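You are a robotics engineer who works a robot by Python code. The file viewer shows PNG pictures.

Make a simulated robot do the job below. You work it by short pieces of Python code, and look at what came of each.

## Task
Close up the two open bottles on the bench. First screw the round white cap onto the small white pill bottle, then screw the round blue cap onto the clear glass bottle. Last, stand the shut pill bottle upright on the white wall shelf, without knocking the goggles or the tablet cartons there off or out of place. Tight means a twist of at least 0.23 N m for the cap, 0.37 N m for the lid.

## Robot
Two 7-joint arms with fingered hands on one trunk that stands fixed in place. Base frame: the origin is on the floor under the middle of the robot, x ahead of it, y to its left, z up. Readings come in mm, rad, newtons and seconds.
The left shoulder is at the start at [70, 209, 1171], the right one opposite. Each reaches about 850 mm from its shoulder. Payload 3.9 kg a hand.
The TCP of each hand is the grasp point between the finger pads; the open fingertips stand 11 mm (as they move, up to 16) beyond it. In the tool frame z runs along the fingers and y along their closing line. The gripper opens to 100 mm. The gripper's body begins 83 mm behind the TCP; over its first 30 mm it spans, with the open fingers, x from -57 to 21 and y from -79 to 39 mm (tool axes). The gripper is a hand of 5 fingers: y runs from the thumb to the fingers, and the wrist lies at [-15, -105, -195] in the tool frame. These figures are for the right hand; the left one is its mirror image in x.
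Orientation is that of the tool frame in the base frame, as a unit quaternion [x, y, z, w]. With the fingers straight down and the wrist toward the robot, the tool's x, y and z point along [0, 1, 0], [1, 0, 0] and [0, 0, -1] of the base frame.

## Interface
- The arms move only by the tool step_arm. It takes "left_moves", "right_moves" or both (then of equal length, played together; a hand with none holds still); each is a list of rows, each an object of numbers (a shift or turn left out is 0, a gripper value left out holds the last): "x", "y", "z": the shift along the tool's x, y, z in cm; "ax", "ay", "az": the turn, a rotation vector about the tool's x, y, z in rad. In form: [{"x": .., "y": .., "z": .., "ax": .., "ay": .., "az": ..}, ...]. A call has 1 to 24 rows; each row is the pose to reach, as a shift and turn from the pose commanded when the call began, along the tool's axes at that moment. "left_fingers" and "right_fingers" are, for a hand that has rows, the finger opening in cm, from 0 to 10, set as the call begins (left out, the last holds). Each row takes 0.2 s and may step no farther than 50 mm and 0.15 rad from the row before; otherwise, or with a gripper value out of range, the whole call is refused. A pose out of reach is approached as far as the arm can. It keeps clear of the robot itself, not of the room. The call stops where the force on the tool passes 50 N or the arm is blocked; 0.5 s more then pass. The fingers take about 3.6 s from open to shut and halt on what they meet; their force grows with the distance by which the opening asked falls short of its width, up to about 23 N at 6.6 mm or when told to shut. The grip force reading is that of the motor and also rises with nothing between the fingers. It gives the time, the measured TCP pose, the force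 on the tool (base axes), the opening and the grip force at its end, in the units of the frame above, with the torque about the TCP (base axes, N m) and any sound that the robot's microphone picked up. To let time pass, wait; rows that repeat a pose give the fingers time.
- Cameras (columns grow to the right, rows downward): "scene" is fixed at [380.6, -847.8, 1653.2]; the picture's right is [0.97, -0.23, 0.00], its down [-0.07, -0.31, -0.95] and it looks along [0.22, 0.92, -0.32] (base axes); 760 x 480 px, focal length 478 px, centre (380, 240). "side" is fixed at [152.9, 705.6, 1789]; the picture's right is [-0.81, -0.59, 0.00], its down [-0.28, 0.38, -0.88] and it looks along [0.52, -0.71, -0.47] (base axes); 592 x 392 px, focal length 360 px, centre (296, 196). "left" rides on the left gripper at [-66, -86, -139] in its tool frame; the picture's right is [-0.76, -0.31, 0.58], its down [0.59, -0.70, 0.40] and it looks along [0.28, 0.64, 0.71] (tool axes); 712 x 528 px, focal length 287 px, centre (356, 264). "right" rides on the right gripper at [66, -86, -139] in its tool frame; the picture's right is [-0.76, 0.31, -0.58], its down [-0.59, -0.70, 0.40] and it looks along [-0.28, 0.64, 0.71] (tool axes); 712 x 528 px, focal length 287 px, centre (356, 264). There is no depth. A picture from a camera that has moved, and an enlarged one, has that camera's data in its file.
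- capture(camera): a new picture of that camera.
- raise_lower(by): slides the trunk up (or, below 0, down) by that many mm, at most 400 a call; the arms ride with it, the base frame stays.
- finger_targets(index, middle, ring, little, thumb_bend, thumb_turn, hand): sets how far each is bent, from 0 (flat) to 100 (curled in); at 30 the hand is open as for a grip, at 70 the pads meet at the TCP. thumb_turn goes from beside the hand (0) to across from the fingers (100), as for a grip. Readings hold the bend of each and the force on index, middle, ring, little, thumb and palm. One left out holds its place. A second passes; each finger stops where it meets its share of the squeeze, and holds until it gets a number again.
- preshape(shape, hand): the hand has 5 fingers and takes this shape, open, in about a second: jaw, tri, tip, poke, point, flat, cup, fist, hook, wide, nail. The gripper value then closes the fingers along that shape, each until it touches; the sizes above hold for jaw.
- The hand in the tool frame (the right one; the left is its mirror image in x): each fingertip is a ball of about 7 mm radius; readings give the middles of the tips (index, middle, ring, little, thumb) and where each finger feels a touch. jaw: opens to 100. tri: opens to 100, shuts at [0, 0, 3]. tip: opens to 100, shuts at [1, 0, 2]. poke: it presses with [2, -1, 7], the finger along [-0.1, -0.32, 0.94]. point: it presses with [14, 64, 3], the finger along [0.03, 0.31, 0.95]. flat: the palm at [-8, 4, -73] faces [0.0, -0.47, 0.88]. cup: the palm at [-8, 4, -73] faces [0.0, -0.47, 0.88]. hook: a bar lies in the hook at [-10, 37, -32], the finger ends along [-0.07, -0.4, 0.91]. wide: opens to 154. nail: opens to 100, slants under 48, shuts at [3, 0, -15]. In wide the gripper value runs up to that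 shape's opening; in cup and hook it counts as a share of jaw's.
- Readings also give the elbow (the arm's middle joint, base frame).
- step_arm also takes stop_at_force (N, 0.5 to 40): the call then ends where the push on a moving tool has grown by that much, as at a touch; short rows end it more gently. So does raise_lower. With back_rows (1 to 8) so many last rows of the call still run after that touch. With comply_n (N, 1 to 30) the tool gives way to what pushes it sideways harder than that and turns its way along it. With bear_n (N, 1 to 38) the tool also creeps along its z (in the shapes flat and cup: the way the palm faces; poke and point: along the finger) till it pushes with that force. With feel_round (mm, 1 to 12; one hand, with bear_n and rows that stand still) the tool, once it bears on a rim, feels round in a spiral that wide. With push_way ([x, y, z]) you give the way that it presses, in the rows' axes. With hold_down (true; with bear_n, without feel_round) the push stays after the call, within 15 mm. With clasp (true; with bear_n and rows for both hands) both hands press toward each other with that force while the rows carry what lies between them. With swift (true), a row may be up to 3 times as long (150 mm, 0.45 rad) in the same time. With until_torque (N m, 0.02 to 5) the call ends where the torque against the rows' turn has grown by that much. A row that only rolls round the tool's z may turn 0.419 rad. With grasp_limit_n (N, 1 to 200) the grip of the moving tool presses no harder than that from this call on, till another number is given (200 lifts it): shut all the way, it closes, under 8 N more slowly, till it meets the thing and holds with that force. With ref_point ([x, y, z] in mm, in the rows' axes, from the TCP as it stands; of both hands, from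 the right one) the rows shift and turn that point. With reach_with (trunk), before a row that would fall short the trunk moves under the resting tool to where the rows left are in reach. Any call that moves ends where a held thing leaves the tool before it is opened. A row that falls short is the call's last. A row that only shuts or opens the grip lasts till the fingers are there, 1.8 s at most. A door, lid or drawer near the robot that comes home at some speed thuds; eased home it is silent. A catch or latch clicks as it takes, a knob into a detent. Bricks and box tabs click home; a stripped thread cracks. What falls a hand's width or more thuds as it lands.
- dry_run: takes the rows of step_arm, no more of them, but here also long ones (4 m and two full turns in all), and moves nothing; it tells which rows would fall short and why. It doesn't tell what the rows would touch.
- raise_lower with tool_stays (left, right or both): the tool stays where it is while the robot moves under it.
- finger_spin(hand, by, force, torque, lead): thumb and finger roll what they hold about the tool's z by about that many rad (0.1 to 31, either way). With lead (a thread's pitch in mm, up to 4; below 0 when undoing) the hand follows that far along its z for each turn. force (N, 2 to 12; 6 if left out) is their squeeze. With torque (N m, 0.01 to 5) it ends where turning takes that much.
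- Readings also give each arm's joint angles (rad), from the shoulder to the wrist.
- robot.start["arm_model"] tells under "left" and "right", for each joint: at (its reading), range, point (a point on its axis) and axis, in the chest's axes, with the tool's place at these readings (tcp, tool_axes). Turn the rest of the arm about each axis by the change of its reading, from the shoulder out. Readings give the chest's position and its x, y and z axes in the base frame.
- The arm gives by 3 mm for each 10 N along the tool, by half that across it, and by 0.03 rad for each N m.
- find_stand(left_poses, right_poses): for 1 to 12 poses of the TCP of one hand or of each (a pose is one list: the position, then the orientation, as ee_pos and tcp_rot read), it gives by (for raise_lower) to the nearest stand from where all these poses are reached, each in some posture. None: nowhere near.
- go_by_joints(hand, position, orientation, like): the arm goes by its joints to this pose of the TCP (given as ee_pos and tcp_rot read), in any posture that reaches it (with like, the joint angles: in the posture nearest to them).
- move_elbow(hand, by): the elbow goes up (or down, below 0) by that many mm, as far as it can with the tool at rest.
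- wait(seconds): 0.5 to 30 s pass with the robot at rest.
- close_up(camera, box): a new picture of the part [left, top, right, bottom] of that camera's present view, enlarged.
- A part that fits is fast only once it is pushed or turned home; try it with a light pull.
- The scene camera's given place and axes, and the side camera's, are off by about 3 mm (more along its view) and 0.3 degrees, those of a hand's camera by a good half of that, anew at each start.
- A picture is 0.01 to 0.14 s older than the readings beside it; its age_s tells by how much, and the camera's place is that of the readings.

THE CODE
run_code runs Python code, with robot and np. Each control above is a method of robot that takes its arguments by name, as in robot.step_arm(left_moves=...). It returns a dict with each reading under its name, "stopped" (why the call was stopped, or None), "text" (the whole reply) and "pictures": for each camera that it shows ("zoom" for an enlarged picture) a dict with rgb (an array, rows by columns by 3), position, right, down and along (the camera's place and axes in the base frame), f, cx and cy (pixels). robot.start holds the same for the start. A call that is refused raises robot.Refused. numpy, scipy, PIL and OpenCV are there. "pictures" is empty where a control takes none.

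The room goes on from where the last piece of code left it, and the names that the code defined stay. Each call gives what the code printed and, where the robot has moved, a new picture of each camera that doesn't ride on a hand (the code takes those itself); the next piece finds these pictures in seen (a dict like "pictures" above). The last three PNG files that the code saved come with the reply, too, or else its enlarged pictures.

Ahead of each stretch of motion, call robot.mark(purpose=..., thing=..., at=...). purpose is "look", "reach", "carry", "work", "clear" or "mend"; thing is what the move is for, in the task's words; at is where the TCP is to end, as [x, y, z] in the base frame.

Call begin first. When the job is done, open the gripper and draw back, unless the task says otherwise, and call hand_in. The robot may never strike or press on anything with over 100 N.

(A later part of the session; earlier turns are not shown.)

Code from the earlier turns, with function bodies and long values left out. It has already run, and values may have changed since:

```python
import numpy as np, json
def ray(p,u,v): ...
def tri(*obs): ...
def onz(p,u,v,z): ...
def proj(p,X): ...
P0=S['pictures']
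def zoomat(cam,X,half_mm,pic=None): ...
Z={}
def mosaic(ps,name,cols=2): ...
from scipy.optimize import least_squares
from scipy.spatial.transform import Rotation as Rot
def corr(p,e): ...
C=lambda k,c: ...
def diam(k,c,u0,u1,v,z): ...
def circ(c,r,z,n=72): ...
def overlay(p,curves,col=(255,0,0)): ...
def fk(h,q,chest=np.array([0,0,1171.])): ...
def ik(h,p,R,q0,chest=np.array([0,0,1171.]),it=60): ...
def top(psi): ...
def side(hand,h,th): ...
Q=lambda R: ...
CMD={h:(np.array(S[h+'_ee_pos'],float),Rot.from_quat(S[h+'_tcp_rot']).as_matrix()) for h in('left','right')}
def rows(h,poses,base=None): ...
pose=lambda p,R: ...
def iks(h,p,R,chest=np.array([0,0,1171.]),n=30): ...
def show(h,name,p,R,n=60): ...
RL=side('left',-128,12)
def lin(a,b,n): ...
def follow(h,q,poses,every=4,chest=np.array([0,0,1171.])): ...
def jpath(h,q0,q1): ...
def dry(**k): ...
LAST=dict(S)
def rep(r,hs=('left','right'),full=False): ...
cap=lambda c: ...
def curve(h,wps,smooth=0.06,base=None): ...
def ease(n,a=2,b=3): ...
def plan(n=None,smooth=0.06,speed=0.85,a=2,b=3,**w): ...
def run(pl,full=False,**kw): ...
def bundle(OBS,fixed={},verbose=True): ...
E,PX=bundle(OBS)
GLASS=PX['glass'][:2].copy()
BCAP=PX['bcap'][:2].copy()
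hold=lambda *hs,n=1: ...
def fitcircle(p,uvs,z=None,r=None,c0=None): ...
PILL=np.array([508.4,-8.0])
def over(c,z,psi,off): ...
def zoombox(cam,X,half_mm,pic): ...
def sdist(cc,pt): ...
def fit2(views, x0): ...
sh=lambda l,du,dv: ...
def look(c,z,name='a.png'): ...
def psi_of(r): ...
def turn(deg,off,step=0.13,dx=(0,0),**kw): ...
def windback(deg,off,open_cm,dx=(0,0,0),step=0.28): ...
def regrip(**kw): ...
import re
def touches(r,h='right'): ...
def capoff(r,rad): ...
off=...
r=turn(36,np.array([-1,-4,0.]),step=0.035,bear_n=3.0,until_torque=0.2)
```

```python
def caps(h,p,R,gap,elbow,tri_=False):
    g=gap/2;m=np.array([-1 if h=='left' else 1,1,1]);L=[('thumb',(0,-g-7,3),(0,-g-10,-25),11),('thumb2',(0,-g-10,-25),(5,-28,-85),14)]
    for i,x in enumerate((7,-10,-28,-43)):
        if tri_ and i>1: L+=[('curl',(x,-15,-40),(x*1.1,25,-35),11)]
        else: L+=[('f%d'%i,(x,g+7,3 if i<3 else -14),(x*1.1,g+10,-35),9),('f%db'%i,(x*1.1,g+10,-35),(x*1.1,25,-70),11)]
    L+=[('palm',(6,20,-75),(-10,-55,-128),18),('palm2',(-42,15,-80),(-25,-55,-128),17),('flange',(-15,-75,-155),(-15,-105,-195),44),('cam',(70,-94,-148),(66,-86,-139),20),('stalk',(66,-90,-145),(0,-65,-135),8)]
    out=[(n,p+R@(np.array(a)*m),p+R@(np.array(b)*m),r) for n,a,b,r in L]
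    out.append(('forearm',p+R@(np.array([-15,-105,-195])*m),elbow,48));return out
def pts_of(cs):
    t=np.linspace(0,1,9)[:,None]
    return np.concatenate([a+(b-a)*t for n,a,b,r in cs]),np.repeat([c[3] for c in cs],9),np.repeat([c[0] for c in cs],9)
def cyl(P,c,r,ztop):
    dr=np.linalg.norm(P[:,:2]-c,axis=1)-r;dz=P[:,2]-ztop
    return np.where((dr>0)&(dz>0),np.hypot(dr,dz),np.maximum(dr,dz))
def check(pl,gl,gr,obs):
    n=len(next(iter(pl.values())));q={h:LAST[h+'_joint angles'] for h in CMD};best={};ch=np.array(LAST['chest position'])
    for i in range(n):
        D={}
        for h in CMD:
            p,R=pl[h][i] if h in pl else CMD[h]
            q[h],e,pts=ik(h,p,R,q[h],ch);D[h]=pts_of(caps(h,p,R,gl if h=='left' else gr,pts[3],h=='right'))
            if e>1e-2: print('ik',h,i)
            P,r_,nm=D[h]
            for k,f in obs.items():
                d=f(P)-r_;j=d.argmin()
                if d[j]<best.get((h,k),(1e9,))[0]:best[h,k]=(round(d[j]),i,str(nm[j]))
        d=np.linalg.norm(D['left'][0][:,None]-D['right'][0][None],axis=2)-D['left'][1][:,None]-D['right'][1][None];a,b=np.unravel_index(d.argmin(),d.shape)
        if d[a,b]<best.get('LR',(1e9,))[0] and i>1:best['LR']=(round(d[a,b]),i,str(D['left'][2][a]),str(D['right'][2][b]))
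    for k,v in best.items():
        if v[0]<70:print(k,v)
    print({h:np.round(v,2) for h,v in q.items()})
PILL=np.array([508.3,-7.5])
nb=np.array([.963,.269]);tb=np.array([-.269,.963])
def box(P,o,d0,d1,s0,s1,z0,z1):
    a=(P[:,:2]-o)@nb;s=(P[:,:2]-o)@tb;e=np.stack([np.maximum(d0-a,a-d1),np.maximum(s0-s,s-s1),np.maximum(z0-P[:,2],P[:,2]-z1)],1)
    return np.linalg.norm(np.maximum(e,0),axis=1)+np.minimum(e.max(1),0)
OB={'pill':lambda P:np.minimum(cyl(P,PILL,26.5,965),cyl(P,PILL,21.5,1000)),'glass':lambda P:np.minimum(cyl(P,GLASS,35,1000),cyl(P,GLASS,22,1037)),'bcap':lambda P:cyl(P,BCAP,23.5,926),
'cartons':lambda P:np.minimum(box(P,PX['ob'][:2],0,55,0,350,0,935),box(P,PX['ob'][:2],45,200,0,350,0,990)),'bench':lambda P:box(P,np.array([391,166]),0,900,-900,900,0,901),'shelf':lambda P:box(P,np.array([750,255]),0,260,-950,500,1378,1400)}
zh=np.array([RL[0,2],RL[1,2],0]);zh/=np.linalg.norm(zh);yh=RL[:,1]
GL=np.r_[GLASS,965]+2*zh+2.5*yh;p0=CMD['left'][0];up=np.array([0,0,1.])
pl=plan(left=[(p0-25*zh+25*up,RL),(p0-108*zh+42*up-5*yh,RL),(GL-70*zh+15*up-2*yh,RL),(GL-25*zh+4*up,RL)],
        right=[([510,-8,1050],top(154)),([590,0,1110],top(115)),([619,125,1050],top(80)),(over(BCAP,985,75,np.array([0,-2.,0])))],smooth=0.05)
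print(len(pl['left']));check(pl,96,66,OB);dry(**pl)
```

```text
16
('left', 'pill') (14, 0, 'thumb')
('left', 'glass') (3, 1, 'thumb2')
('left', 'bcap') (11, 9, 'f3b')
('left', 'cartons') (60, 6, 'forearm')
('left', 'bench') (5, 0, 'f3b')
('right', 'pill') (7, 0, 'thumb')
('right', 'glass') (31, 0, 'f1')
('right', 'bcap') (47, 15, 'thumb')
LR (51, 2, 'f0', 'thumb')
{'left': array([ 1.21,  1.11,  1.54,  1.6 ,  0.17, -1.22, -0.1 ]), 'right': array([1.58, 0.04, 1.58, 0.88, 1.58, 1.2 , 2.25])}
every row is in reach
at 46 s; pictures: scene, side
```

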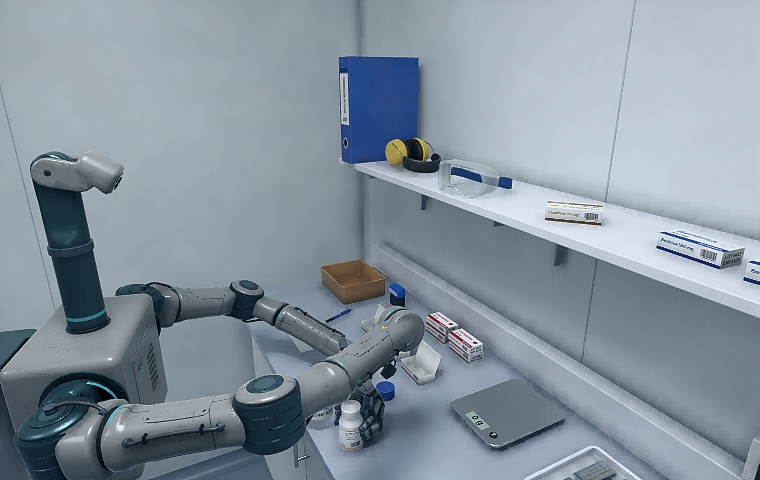

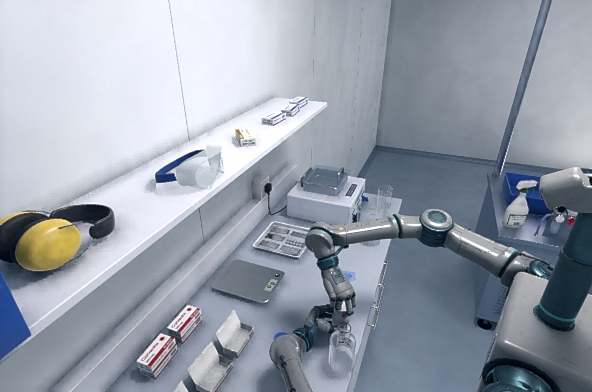

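```python
def sync(r,*hs):
    for h in hs: CMD[h]=(np.array(r[h+'_ee_pos'],float),Rot.from_quat(r[h+'_tcp_rot']).as_matrix())
robot.mark(purpose='clear',thing='round white cap and small white pill bottle',at=[510,-8,1050])
r=robot.step_arm(left_moves=[{'az':0.}],right_moves=[{'az':0.}],left_fingers=7.4,right_fingers=6.6);rep(r);sync(r,'left','right')
p0=CMD['left'][0]
pl=plan(left=[(p0-25*zh+28*up+4*yh,RL),(p0-80*zh+48*up+10*yh,RL),(p0-112*zh+50*up-20*yh,RL),(GL-72*zh+28*up+2*yh,RL),(GL-28*zh+6*up,RL)],
        right=[([509,-7,1050],top(154)),([590,0,1110],top(115)),([619,125,1050],top(80)),(over(BCAP,985,75,np.array([0,-2.,0])))],smooth=0.04,n=21)
check(pl,100,66,OB)
if r['left_finger_gap']>68 and r['right_finger_gap']>58:
    robot.mark(purpose='reach',thing='round blue cap (right hand) and clear glass bottle (left hand)',at=[619,143,919])
    r=run(pl,full=True,left_fingers=10.0)
L5=cap('left');R5=cap('right')
cur=[circ(PILL,21,999.5),circ(GLASS,18.7,1036),circ(GLASS,35,901),circ(BCAP,23,925.8)]
Z['b5','right']=zoomat('right',PX['bcap'],45,R5);Z['g5','left']=zoomat('left',PX['glass'],35,L5)
mosaic([overlay(corr(L5,E['left']),cur),overlay(corr(R5,E['right']),cur),overlay(C('b5','right'),cur),overlay(C('g5','left'),cur)],'a.png')
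mosaic([zoombox('scene',[*PILL,950],65,P0['scene']),zoomat('side',[*PILL,950],40),zoomat('left',[*PILL,975],45,L5),zoomat('side',[480,110,960],110)],'b.png')
```

```text
t 47.4 stopped: None chest [-0.3, -0.2, 1170.5]
  left [509.3, -9.0, 953.1] cmd [510.2 -10.3 951. ] rot err [ 0.003  0.    -0.013] F [0.7, 0.7, -0.1] T [-0.02, -0.01, 0.01] gap 71.9 grip 0.1 [0.1, 0.1, 0.0, 0.1, 0.1, 0.1]
    q [1.215, 0.763, 1.532, 1.408, 0.103, -1.037, -0.127] elbow [283.3, 387.6, 1091.4]
  right [507.6, -5.5, 990.3] cmd [507.3  -5.6 990.4] rot err [-0.004  0.002 -0.01 ] F [-0.2, 1.0, 0.0] T [-0.03, -0.03, 0.03] gap 68.0 grip 0.1 [0.1, 0.1, 0.1, 0.0, 0.0, 0.0]
    q [1.7, 0.265, 1.393, 1.084, 1.623, 2.135, 0.524] elbow [352.1, -259.2, 1205.4]
  > left_mean force: [0.06, 0.06, -0.68]
  > right_mean force: [0.1, -0.01, 0.28]
  > left joints allow a turn about the tool's z of: [1.222, -2.269]
  > right joints allow a turn about the tool's z of: [1.745, -4.363]
('left', 'pill') (17, 1, 'thumb')
('left', 'glass') (2, 1, 'thumb2')
('left', 'bcap') (22, 13, 'f3b')
('left', 'bench') (6, 0, 'f3b')
('right', 'pill') (6, 0, 'thumb')
('right', 'glass') (31, 0, 'f1')
('right', 'bcap') (47, 20, 'thumb')
LR (42, 14, 'f0b', 'f0')
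{'left': array([ 1.21,  1.11,  1.54,  1.59,  0.17, -1.23, -0.09]), 'right': array([1.58, 0.04, 1.58, 0.88, 1.57, 1.2 , 2.25])}
t 52.1 stopped: None chest [0.1, 0.3, 1171.5]
  left [465.6, 110.0, 969.2] cmd [466.6 108.9 971. ] rot err [ 0.001 -0.001  0.001] F [0.1, 0.4, 0.5] T [0.0, 0.0, 0.0] gap 99.5 grip 0.0 [0.3, 0.0, 0.0, 0.0, 0.0, 0.1]
    q [1.211, 1.115, 1.536, 1.588, 0.175, -1.229, -0.103] elbow [214.1, 457.3, 1117.4]
    tips [[-5.2, 56.0, 0.0], [11.2, 56.9, 4.3], [28.0, 57.7, -0.1], [43.5, 53.1, -21.0], [-0.1, -58.4, 2.8]] [30.0, 30.0, 30.0, 30.0, 28.0, 98.0]
  right [617.1, 146.2, 984.4] cmd [619.4 143.6 985. ] rot err [-0.004  0.003 -0.001] F [0.5, 1.0, -0.6] T [-0.02, -0.01, 0.0] gap 68.0 grip 0.0 [0.1, 0.1, 0.0, 0.0, 0.1, 0.0]
    q [1.587, 0.04, 1.571, 0.883, 1.576, 1.196, 2.258] elbow [358.3, -190.6, 1176.0]
    tips [[9.1, 39.6, 4.1], [-7.9, 39.1, 3.7], [-24.1, -15.7, -41.1], [-33.4, -16.2, -49.1], [-0.2, -41.6, 2.3]] [44.0, 43.0, 94.0, 96.0, 42.0, 99.0]
  > left joints allow a turn about the tool's z of: [1.396, -2.094]
  > right joints allow a turn about the tool's z of: [0.349, -0.349]
at 52 s; pictures: scene, side, a.png, b.png
```

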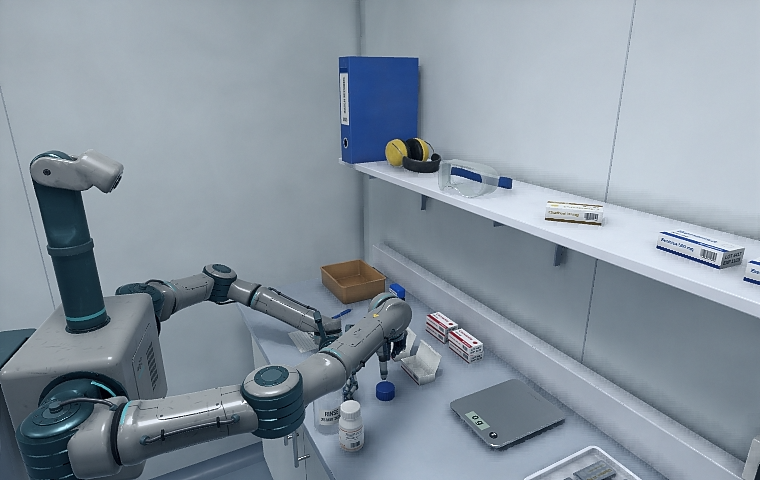

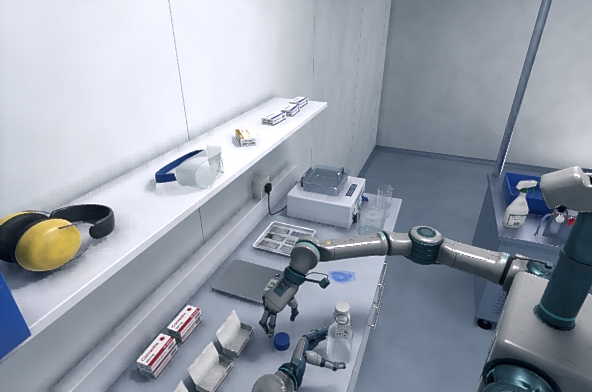

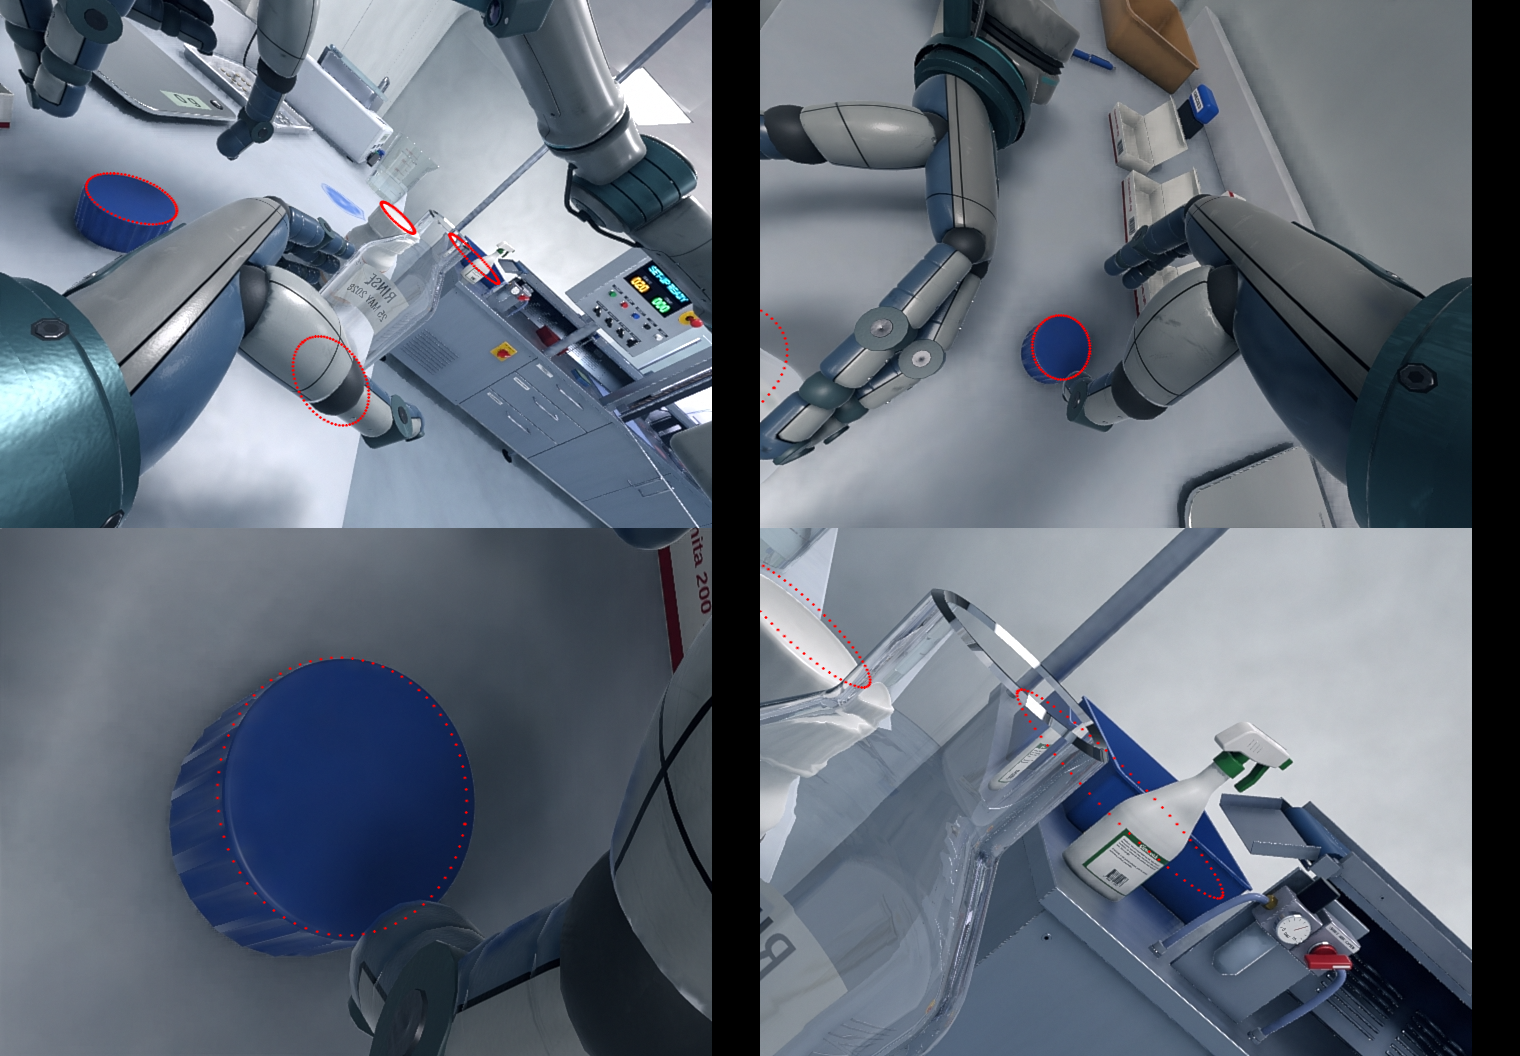

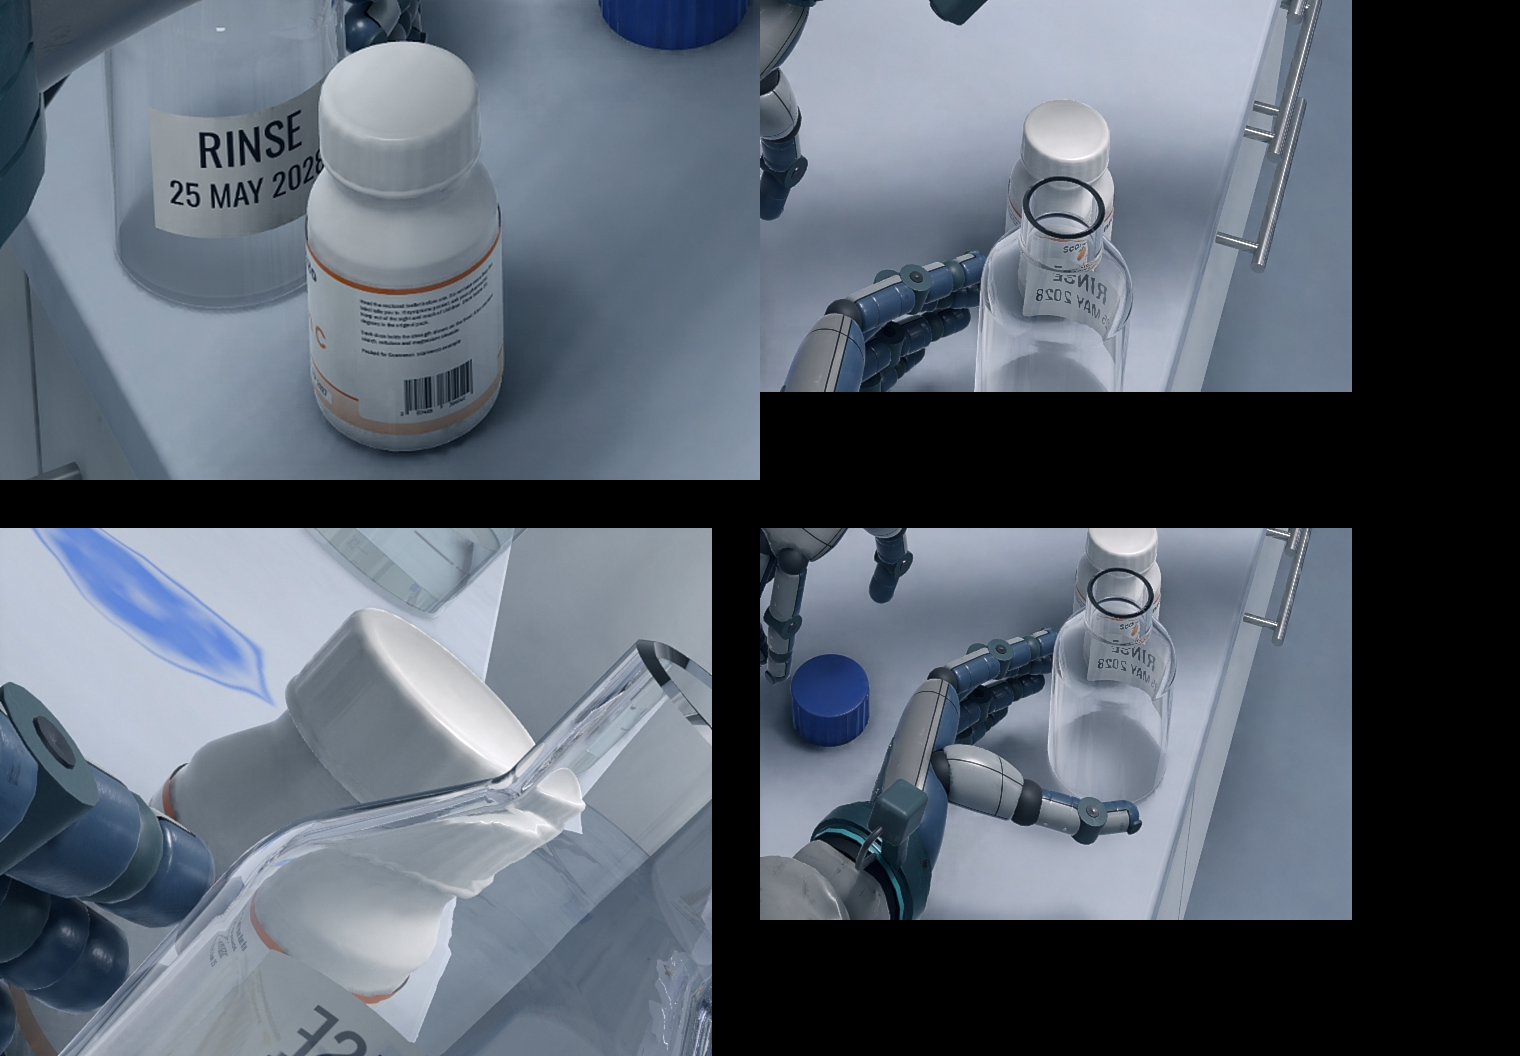

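```python
Z['g6','side']=zoomat('side',[*PILL,950],40)
g=tri((C('g6','side'),1064,207),(C('g5','left'),1021-760,675-528));print(g,onz(C('g6','side'),1064,207,1036.1))
G2=g[0][:2]
print('in left tool',(np.r_[G2,969]-np.array(LAST['left_ee_pos']))@np.c_[yh,zh],'to pill',np.linalg.norm(G2-PILL),'from edge',(G2-[391,166])@nb)
cur=[circ(PILL,21,999.5),circ(PILL,21.6,982.5),circ(PILL,26.5,955),circ(G2,18.7,1036),circ(G2,35,901)]
v=[corr(zoomat('scene',[*G2,940],70),E['scene']),corr(zoomat('side',[*G2,970],90),E['side']),corr(zoomat('left',[*G2,1000],60,L5),E['left']),corr(zoombox('scene',[*PILL,975],40,P0['scene']),E['scene'])]
mosaic([overlay(p,cur) for p in v],'a.png')
```

```text
(array([ 327.7, -215.3,  982. ]), [133.0, 133.0]) [ 192.1 -135.5 1036.1]
in left tool [ 91.607995  341.2396156] to pill 275.3129128827778 from edge -163.5276
at 52 s; pictures: a.png
```

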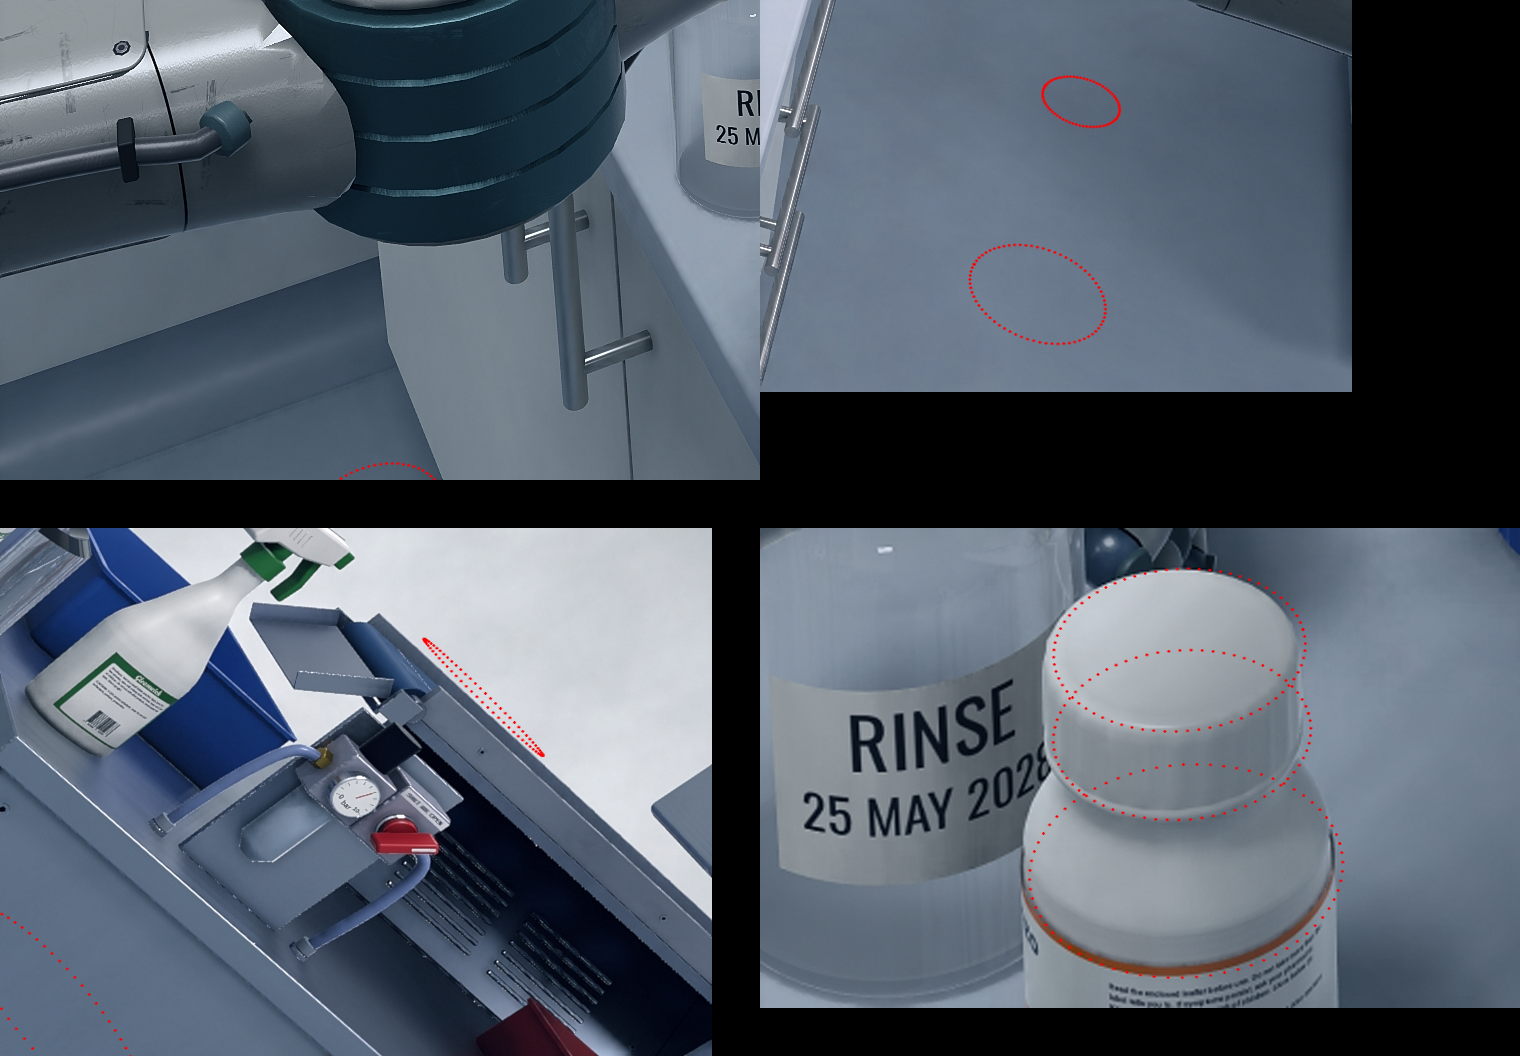

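```python
g=tri((C('g6','side'),1064-760,207),(C('g5','left'),1021-760,675-528));g1=onz(C('g6','side'),1064-760,207,1036.1);print(g,g1)
G2=g1[:2];PILL=np.array([507.0,-7.0])
print('in left tool',(np.r_[G2,969]-np.array(LAST['left_ee_pos']))@np.c_[yh,zh],'to pill',np.linalg.norm(G2-PILL),'from edge',(G2-[391,166])@nb)
cur=[circ(PILL,21,999.5),circ(PILL,21.6,982.5),circ(PILL,26.5,955),circ(G2,18.7,1036),circ(G2,35,901)]
v=[corr(zoomat('scene',[*G2,940],70),E['scene']),corr(zoomat('side',[*G2,970],90),E['side']),corr(zoomat('left',[*G2,1000],60,L5),E['left']),corr(zoombox('scene',[*PILL,975],40,P0['scene']),E['scene'])]
mosaic([overlay(p,cur) for p in v],'a.png')
for p,R in pl['left']: print(((p-np.r_[GLASS,965])@np.c_[yh,zh,up]).round(),end=' ')
```

```text
(array([ 468.3,   67.2, 1034.8]), [0.4, 0.4]) [ 468.2   68.1 1036.1]
in left tool [27.84504378 31.41693074] to pill 84.53076363076345 from edge 48.00849999999998
[109.  37.  -8.] [110.  31.  -1.] [112.  21.  10.] [113.   9.  18.] [115.  -5.  23.] [116. -18.  28.] [117. -32.  33.] [112. -44.  36.] [103. -55.  37.] [ 93. -65.  37.] [ 80. -70.  37.] [ 66. -71.  35.] [ 51. -71.  34.] [ 37. -71.  32.] [ 22. -70.  30.] [ 10. -67.  27.] [  5. -59.  22.] [  3. -46.  16.] [  3. -36.  11.] [  3. -29.   8.] [  3. -26.   6.]
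at 52 s; pictures: a.png
```

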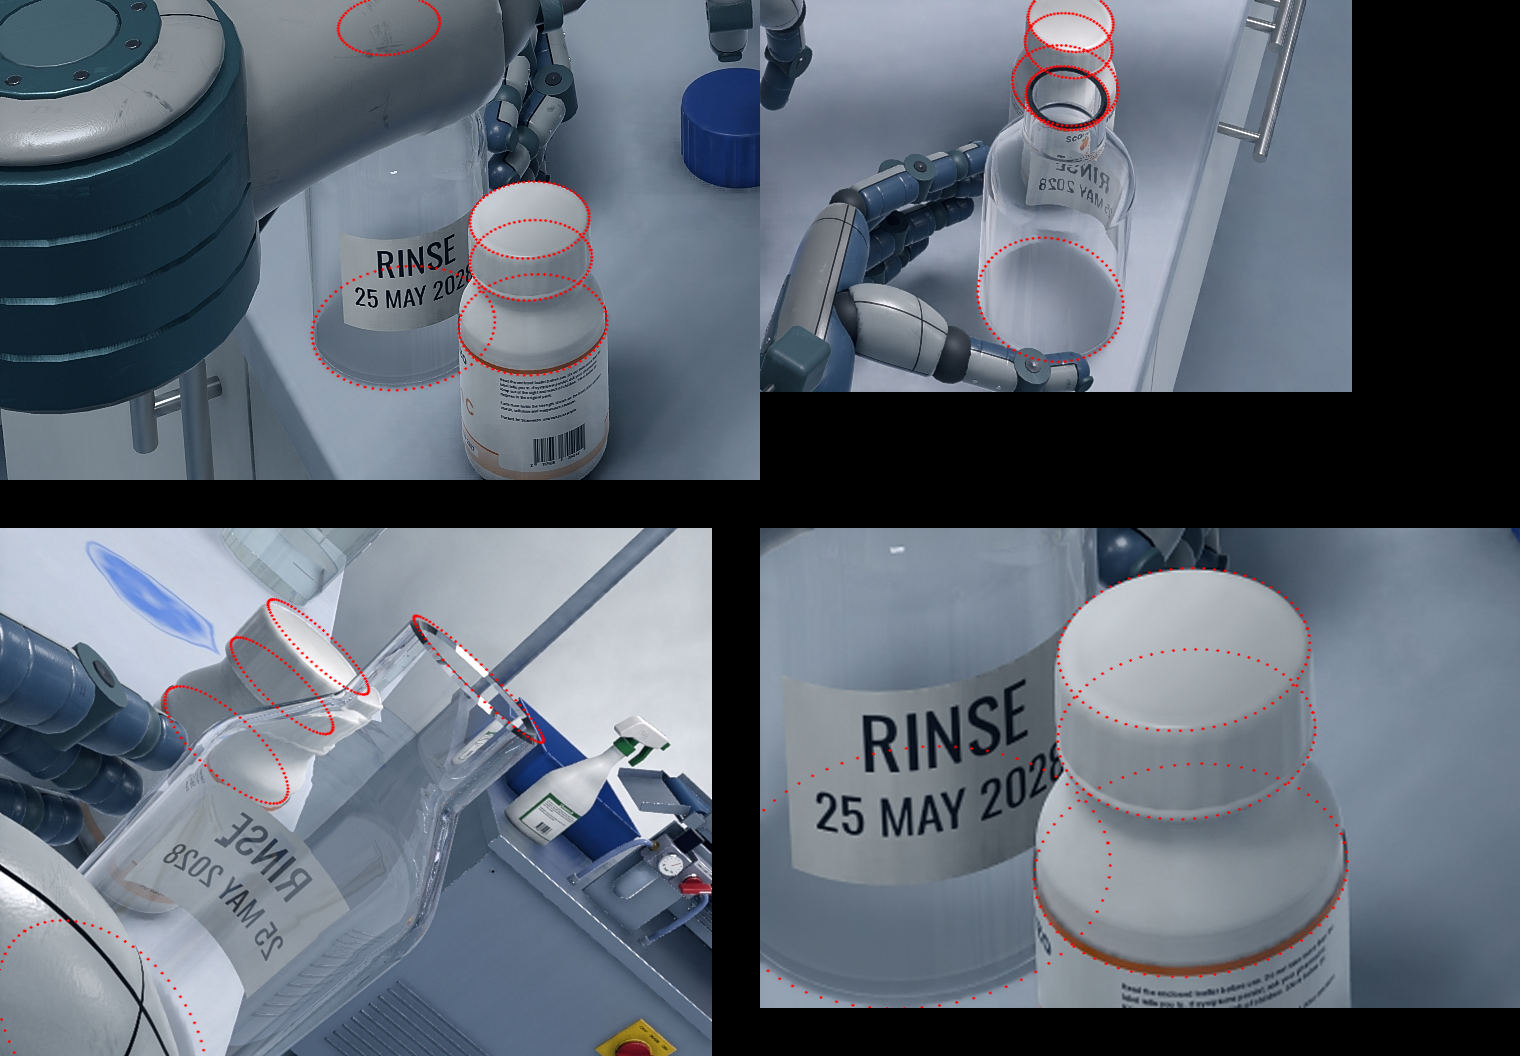

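```python
GLASS0=GLASS.copy();GLASS=G2.copy()
b=onz(C('b5','right'),349,796-528,925.8);print('bcap seen',b)
RG=side('left',-112,12);zg=np.array([RG[0,2],RG[1,2],0]);zg/=np.linalg.norm(zg);yg=RG[:,1]
eL=np.array(LAST['left_ee_pos'])-CMD['left'][0];eR=np.array(LAST['right_ee_pos'])-CMD['right'][0]
CMD['left']=(CMD['left'][0]+0.7*eL,CMD['left'][1]);CMD['right']=(CMD['right'][0]+eR,CMD['right'][1])
GL=np.r_[GLASS,965]+2*zg+2.0*yg;p0=CMD['left'][0]
pl=plan(left=[(p0+22*yh-3*zh,side('left',-120,12)),(GL-14*zg+2*up,side('left',-114,12)),(GL,RG)],right=[over(b[:2],950,75,np.array([0,-1.,0])),over(b[:2],920.5,75,np.array([0,-1.,0]))],n=9)
check(pl,100,66,OB)
robot.mark(purpose='reach',thing='round blue cap (right hand) and clear glass bottle (left hand)',at=[float(v) for v in pl['right'][-1][0]])
r=run(pl,full=True)
L6=cap('left');R6=cap('right')
cur=[circ(PILL,21,999.5),circ(GLASS,18.7,1036),circ(GLASS,35,901),circ(b,23,925.8)]
mosaic([overlay(corr(L6,E['left']),cur),overlay(corr(R6,E['right']),cur),overlay(corr(zoomat('side',[510,90,970],100),E['side']),cur),overlay(corr(zoomat('scene',[510,90,940],80),E['scene']),cur)],'a.png')
```

```text
bcap seen [619.1 140.7 925.8]
('left', 'pill') (14, 8, 'f0')
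('left', 'glass') (-1, 0, 'f0')
('left', 'bcap') (35, 3, 'f3b')
('left', 'bench') (14, 8, 'f3b')
('right', 'pill') (68, 8, 'cam')
('right', 'glass') (29, 8, 'cam')
('right', 'bcap') (5, 6, 'thumb')
('right', 'cartons') (35, 8, 'curl')
('right', 'bench') (5, 8, 'thumb')
LR (31, 3, 'f1b', 'thumb2')
{'left': array([ 1.13,  1.2 ,  1.56,  1.86,  0.12, -0.69, -0.34]), 'right': array([1.47, 0.04, 1.55, 0.87, 1.57, 1.09, 2.24])}
t 54.4 stopped: None chest [-0.0, 0.3, 1171.5]
  left [469.2, 63.9, 965.1] cmd [469.3  65.5 965. ] rot err [ 0.003 -0.001  0.003] F [0.2, -0.3, 0.3] T [0.01, 0.0, 0.0] gap 99.5 grip 0.0 [0.1, 0.0, 0.0, 0.0, 0.0, 0.0]
    q [1.147, 1.203, 1.543, 1.864, 0.127, -0.684, -0.34] elbow [188.5, 467.0, 1115.7]
    tips [[-5.2, 56.0, 0.0], [11.2, 56.9, 4.3], [28.0, 57.7, -0.1], [42.7, 53.4, -20.9], [-0.1, -58.4, 2.8]] [31.0, 30.0, 30.0, 30.0, 28.0, 98.0]
  right [621.7, 138.8, 919.3] cmd [619.4 141.7 920.5] rot err [-0.004  0.003  0.001] F [0.2, 0.2, 0.4] T [0.02, 0.0, 0.03] gap 68.0 grip 0.1 [0.0, 0.1, 0.1, 0.0, 0.1, 0.0]
    q [1.473, 0.037, 1.553, 0.852, 1.569, 1.103, 2.224] elbow [359.5, -190.5, 1145.3]
    tips [[9.1, 39.6, 4.1], [-7.9, 39.1, 3.7], [-24.1, -15.7, -41.1], [-33.4, -16.2, -49.1], [-0.2, -41.6, 2.3]] [44.0, 43.0, 94.0, 96.0, 42.0, 99.0]
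  > left joints allow a turn about the tool's z of: [2.094, -2.793]
  > right joints allow a turn about the tool's z of: [0.349, -0.175]
at 54 s; pictures: scene, side, a.png
```

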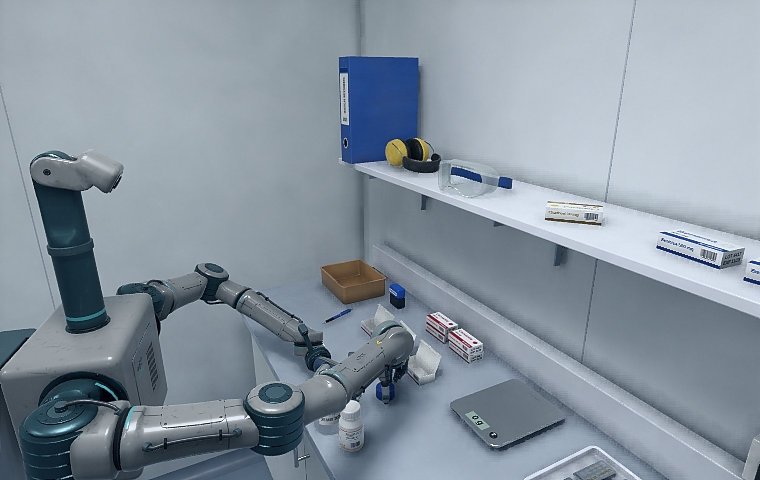

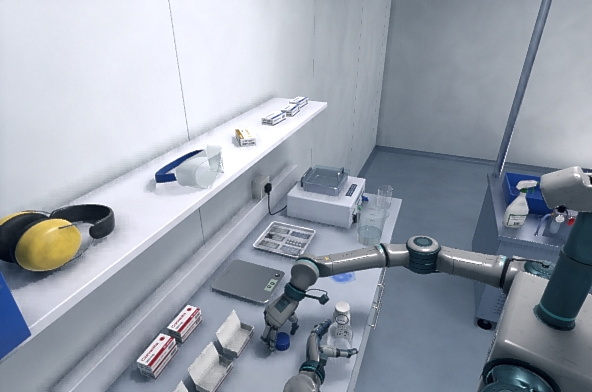

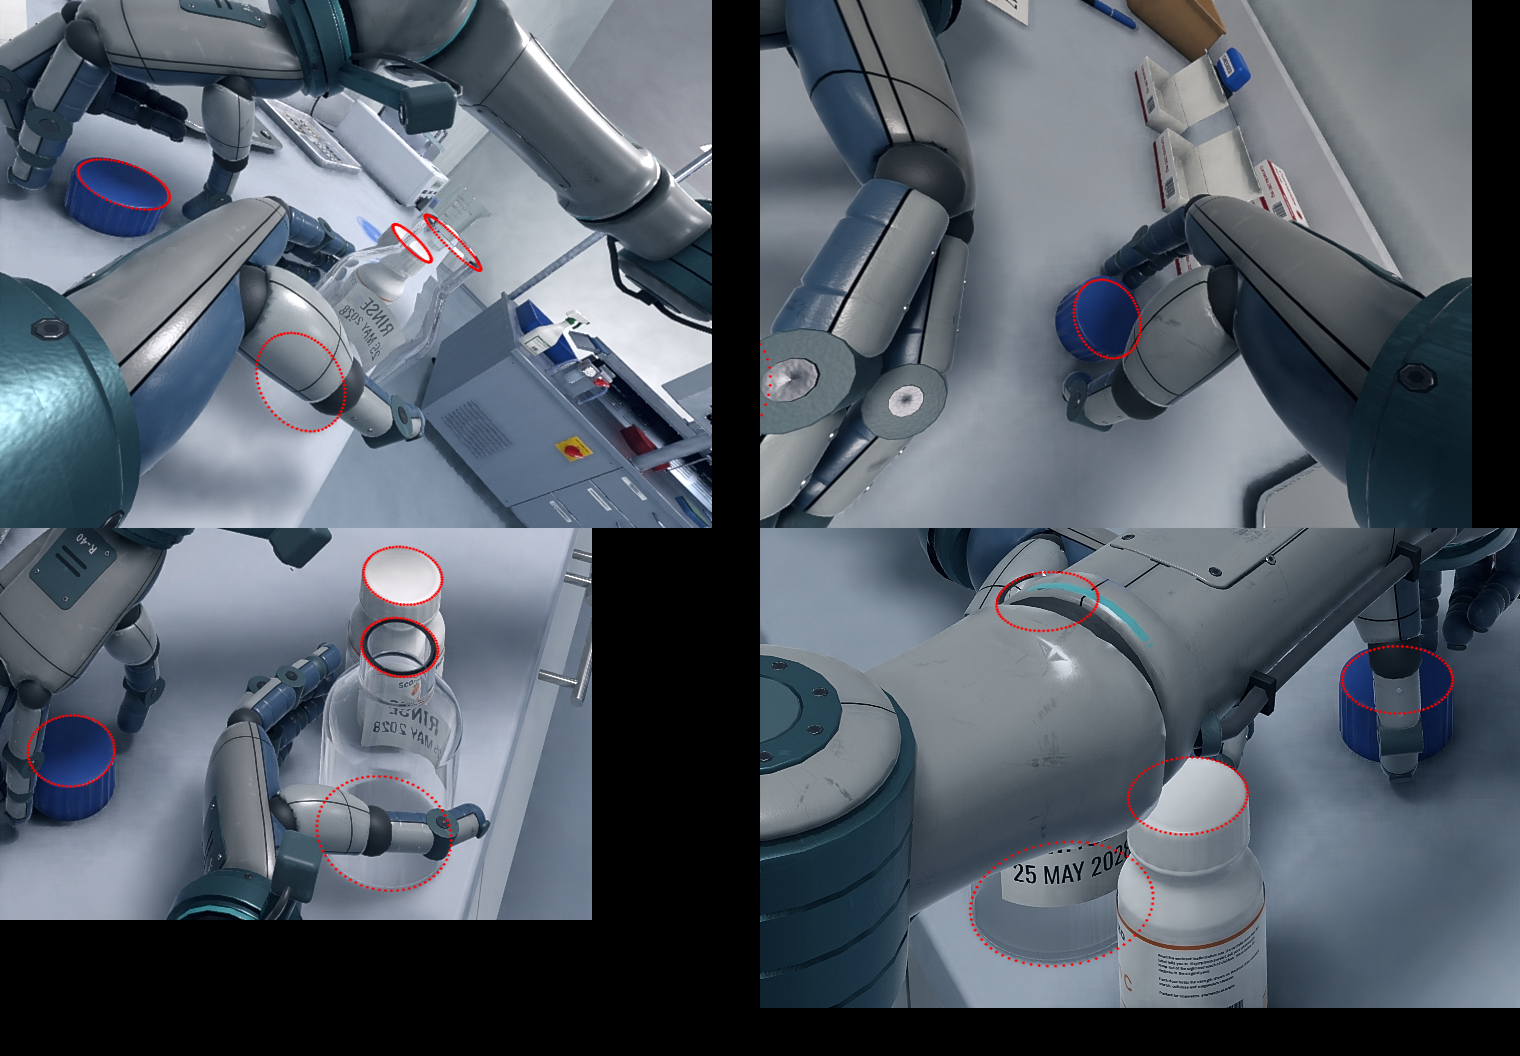

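```python
tR=CMD['right'];tL=CMD['left']
CMD['right']=(tR[0]-eR,tR[1]);CMD['left']=(tL[0]-0.7*eL,tL[1])
r=run({'left':[tL]*2,'right':[tR]*2},full=True,left_fingers=0,right_fingers=0)
if r['left_grip_force']<18 or r['right_grip_force']<18:
    r=run(hold('left','right',n=2),full=True)
print(capoff(r,23.5))
L6=cap('left');R6=cap('right')
mosaic([overlay(corr(zoomat('left',[*GLASS,1000],60,L6),E['left']),cur),overlay(corr(zoomat('right',b,45,R6),E['right']),cur),overlay(corr(zoomat('side',[510,90,970],100),E['side']),cur),overlay(corr(zoomat('left',b,45,L6),E['left']),cur)],'a.png')
```

```text
t 55.3 stopped: None chest [0.2, 0.3, 1171.5]
  left [470.2, 65.7, 964.7] cmd [469.3  65.5 965. ] rot err [ 0.003 -0.002  0.003] F [0.6, 0.4, 0.3] T [0.0, 0.01, 0.0] gap 73.2 grip 0.0 [1.2, 0.0, 0.1, 0.1, 0.0, 0.1]
    q [1.143, 1.203, 1.543, 1.862, 0.131, -0.688, -0.347] elbow [189.2, 467.6, 1117.4]
    tips [[-6.2, 40.0, 4.0], [10.9, 43.5, 3.4], [27.4, 44.7, -0.4], [43.2, 46.1, -17.5], [-0.3, -46.1, 3.3]] [44.0, 41.0, 40.0, 39.0, 38.0, 98.0]
  right [617.7, 141.9, 919.7] cmd [619.4 141.7 920.5] rot err [-0.004  0.003  0.001] F [-0.2, 0.3, -0.8] T [-0.02, -0.02, 0.0] gap 48.7 grip 0.0 [0.0, 0.1, 0.0, 0.0, 0.1, 0.1]
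    q [1.475, 0.042, 1.552, 0.871, 1.564, 1.096, 2.241] elbow [358.7, -190.8, 1147.2]
    tips [[7.4, 28.9, 3.9], [-8.4, 27.8, 4.2], [-24.1, -15.7, -41.1], [-33.4, -16.2, -49.1], [0.4, -34.6, 3.5]] [52.0, 53.0, 94.0, 96.0, 48.0, 100.0]
  > left_touch: [[-6.6, 33.3, -3.3], -, -, -, -]
  > left joints allow a turn about the tool's z of: [2.094, -2.793]
  > right joints allow a turn about the tool's z of: [0.349, -0.175]
t 56.3 stopped: None chest [-0.2, 0.4, 1171.5]
  left [469.8, 65.9, 964.9] cmd [469.3  65.5 965. ] rot err [ 0.003 -0.002  0.003] F [-0.6, 0.0, 0.8] T [0.0, -0.03, 0.04] gap 57.1 grip 22.7 [11.1, 4.5, 3.1, 0.0, 18.9, 0.0]
    q [1.141, 1.203, 1.543, 1.862, 0.133, -0.688, -0.349] elbow [189.2, 467.6, 1117.4]
    tips [[-6.7, 34.3, 4.4], [10.5, 34.9, 3.9], [27.9, 34.0, 0.2], [43.4, 31.6, -11.5], [-0.7, -42.7, 4.5]] [49.0, 48.0, 49.0, 51.0, 44.0, 99.0]
  right [617.4, 142.0, 919.7] cmd [619.4 141.7 920.5] rot err [-0.004  0.003  0.001] F [0.4, -0.6, 0.4] T [0.02, 0.0, 0.03] gap 36.5 grip 15.8 [7.2, 8.7, 0.0, 0.0, 15.5, 0.1]
    q [1.475, 0.042, 1.552, 0.869, 1.564, 1.098, 2.241] elbow [358.7, -190.8, 1147.2]
    tips [[9.2, 21.8, 3.8], [-8.9, 23.0, 3.5], [-22.8, -17.9, -46.0], [-31.8, -16.7, -55.5], [0.5, -30.8, 3.4]] [58.0, 57.0, 96.0, 100.0, 55.0, 100.0]
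  > left_mean force: [-0.29, -0.28, -0.22]
  > left_touch: [[-6.4, 30.1, -3.4], [10.6, 29.7, 2.3], [26.9, 28.9, 2.0], -, [-1.4, -38.3, 2.5]]
  > right_mean force: [0.12, 0.05, 0.05]
  > right_touch: [[8.0, 18.0, 2.9], [-6.9, 18.7, 4.2], -, -, [-0.8, -25.6, 2.5]]
  > left joints allow a turn about the tool's z of: [2.094, -2.793]
  > right joints allow a turn about the tool's z of: [0.349, -0.175]
[ 0.09550166 -3.280512    0.        ]
at 56 s; pictures: scene, side, a.png
```

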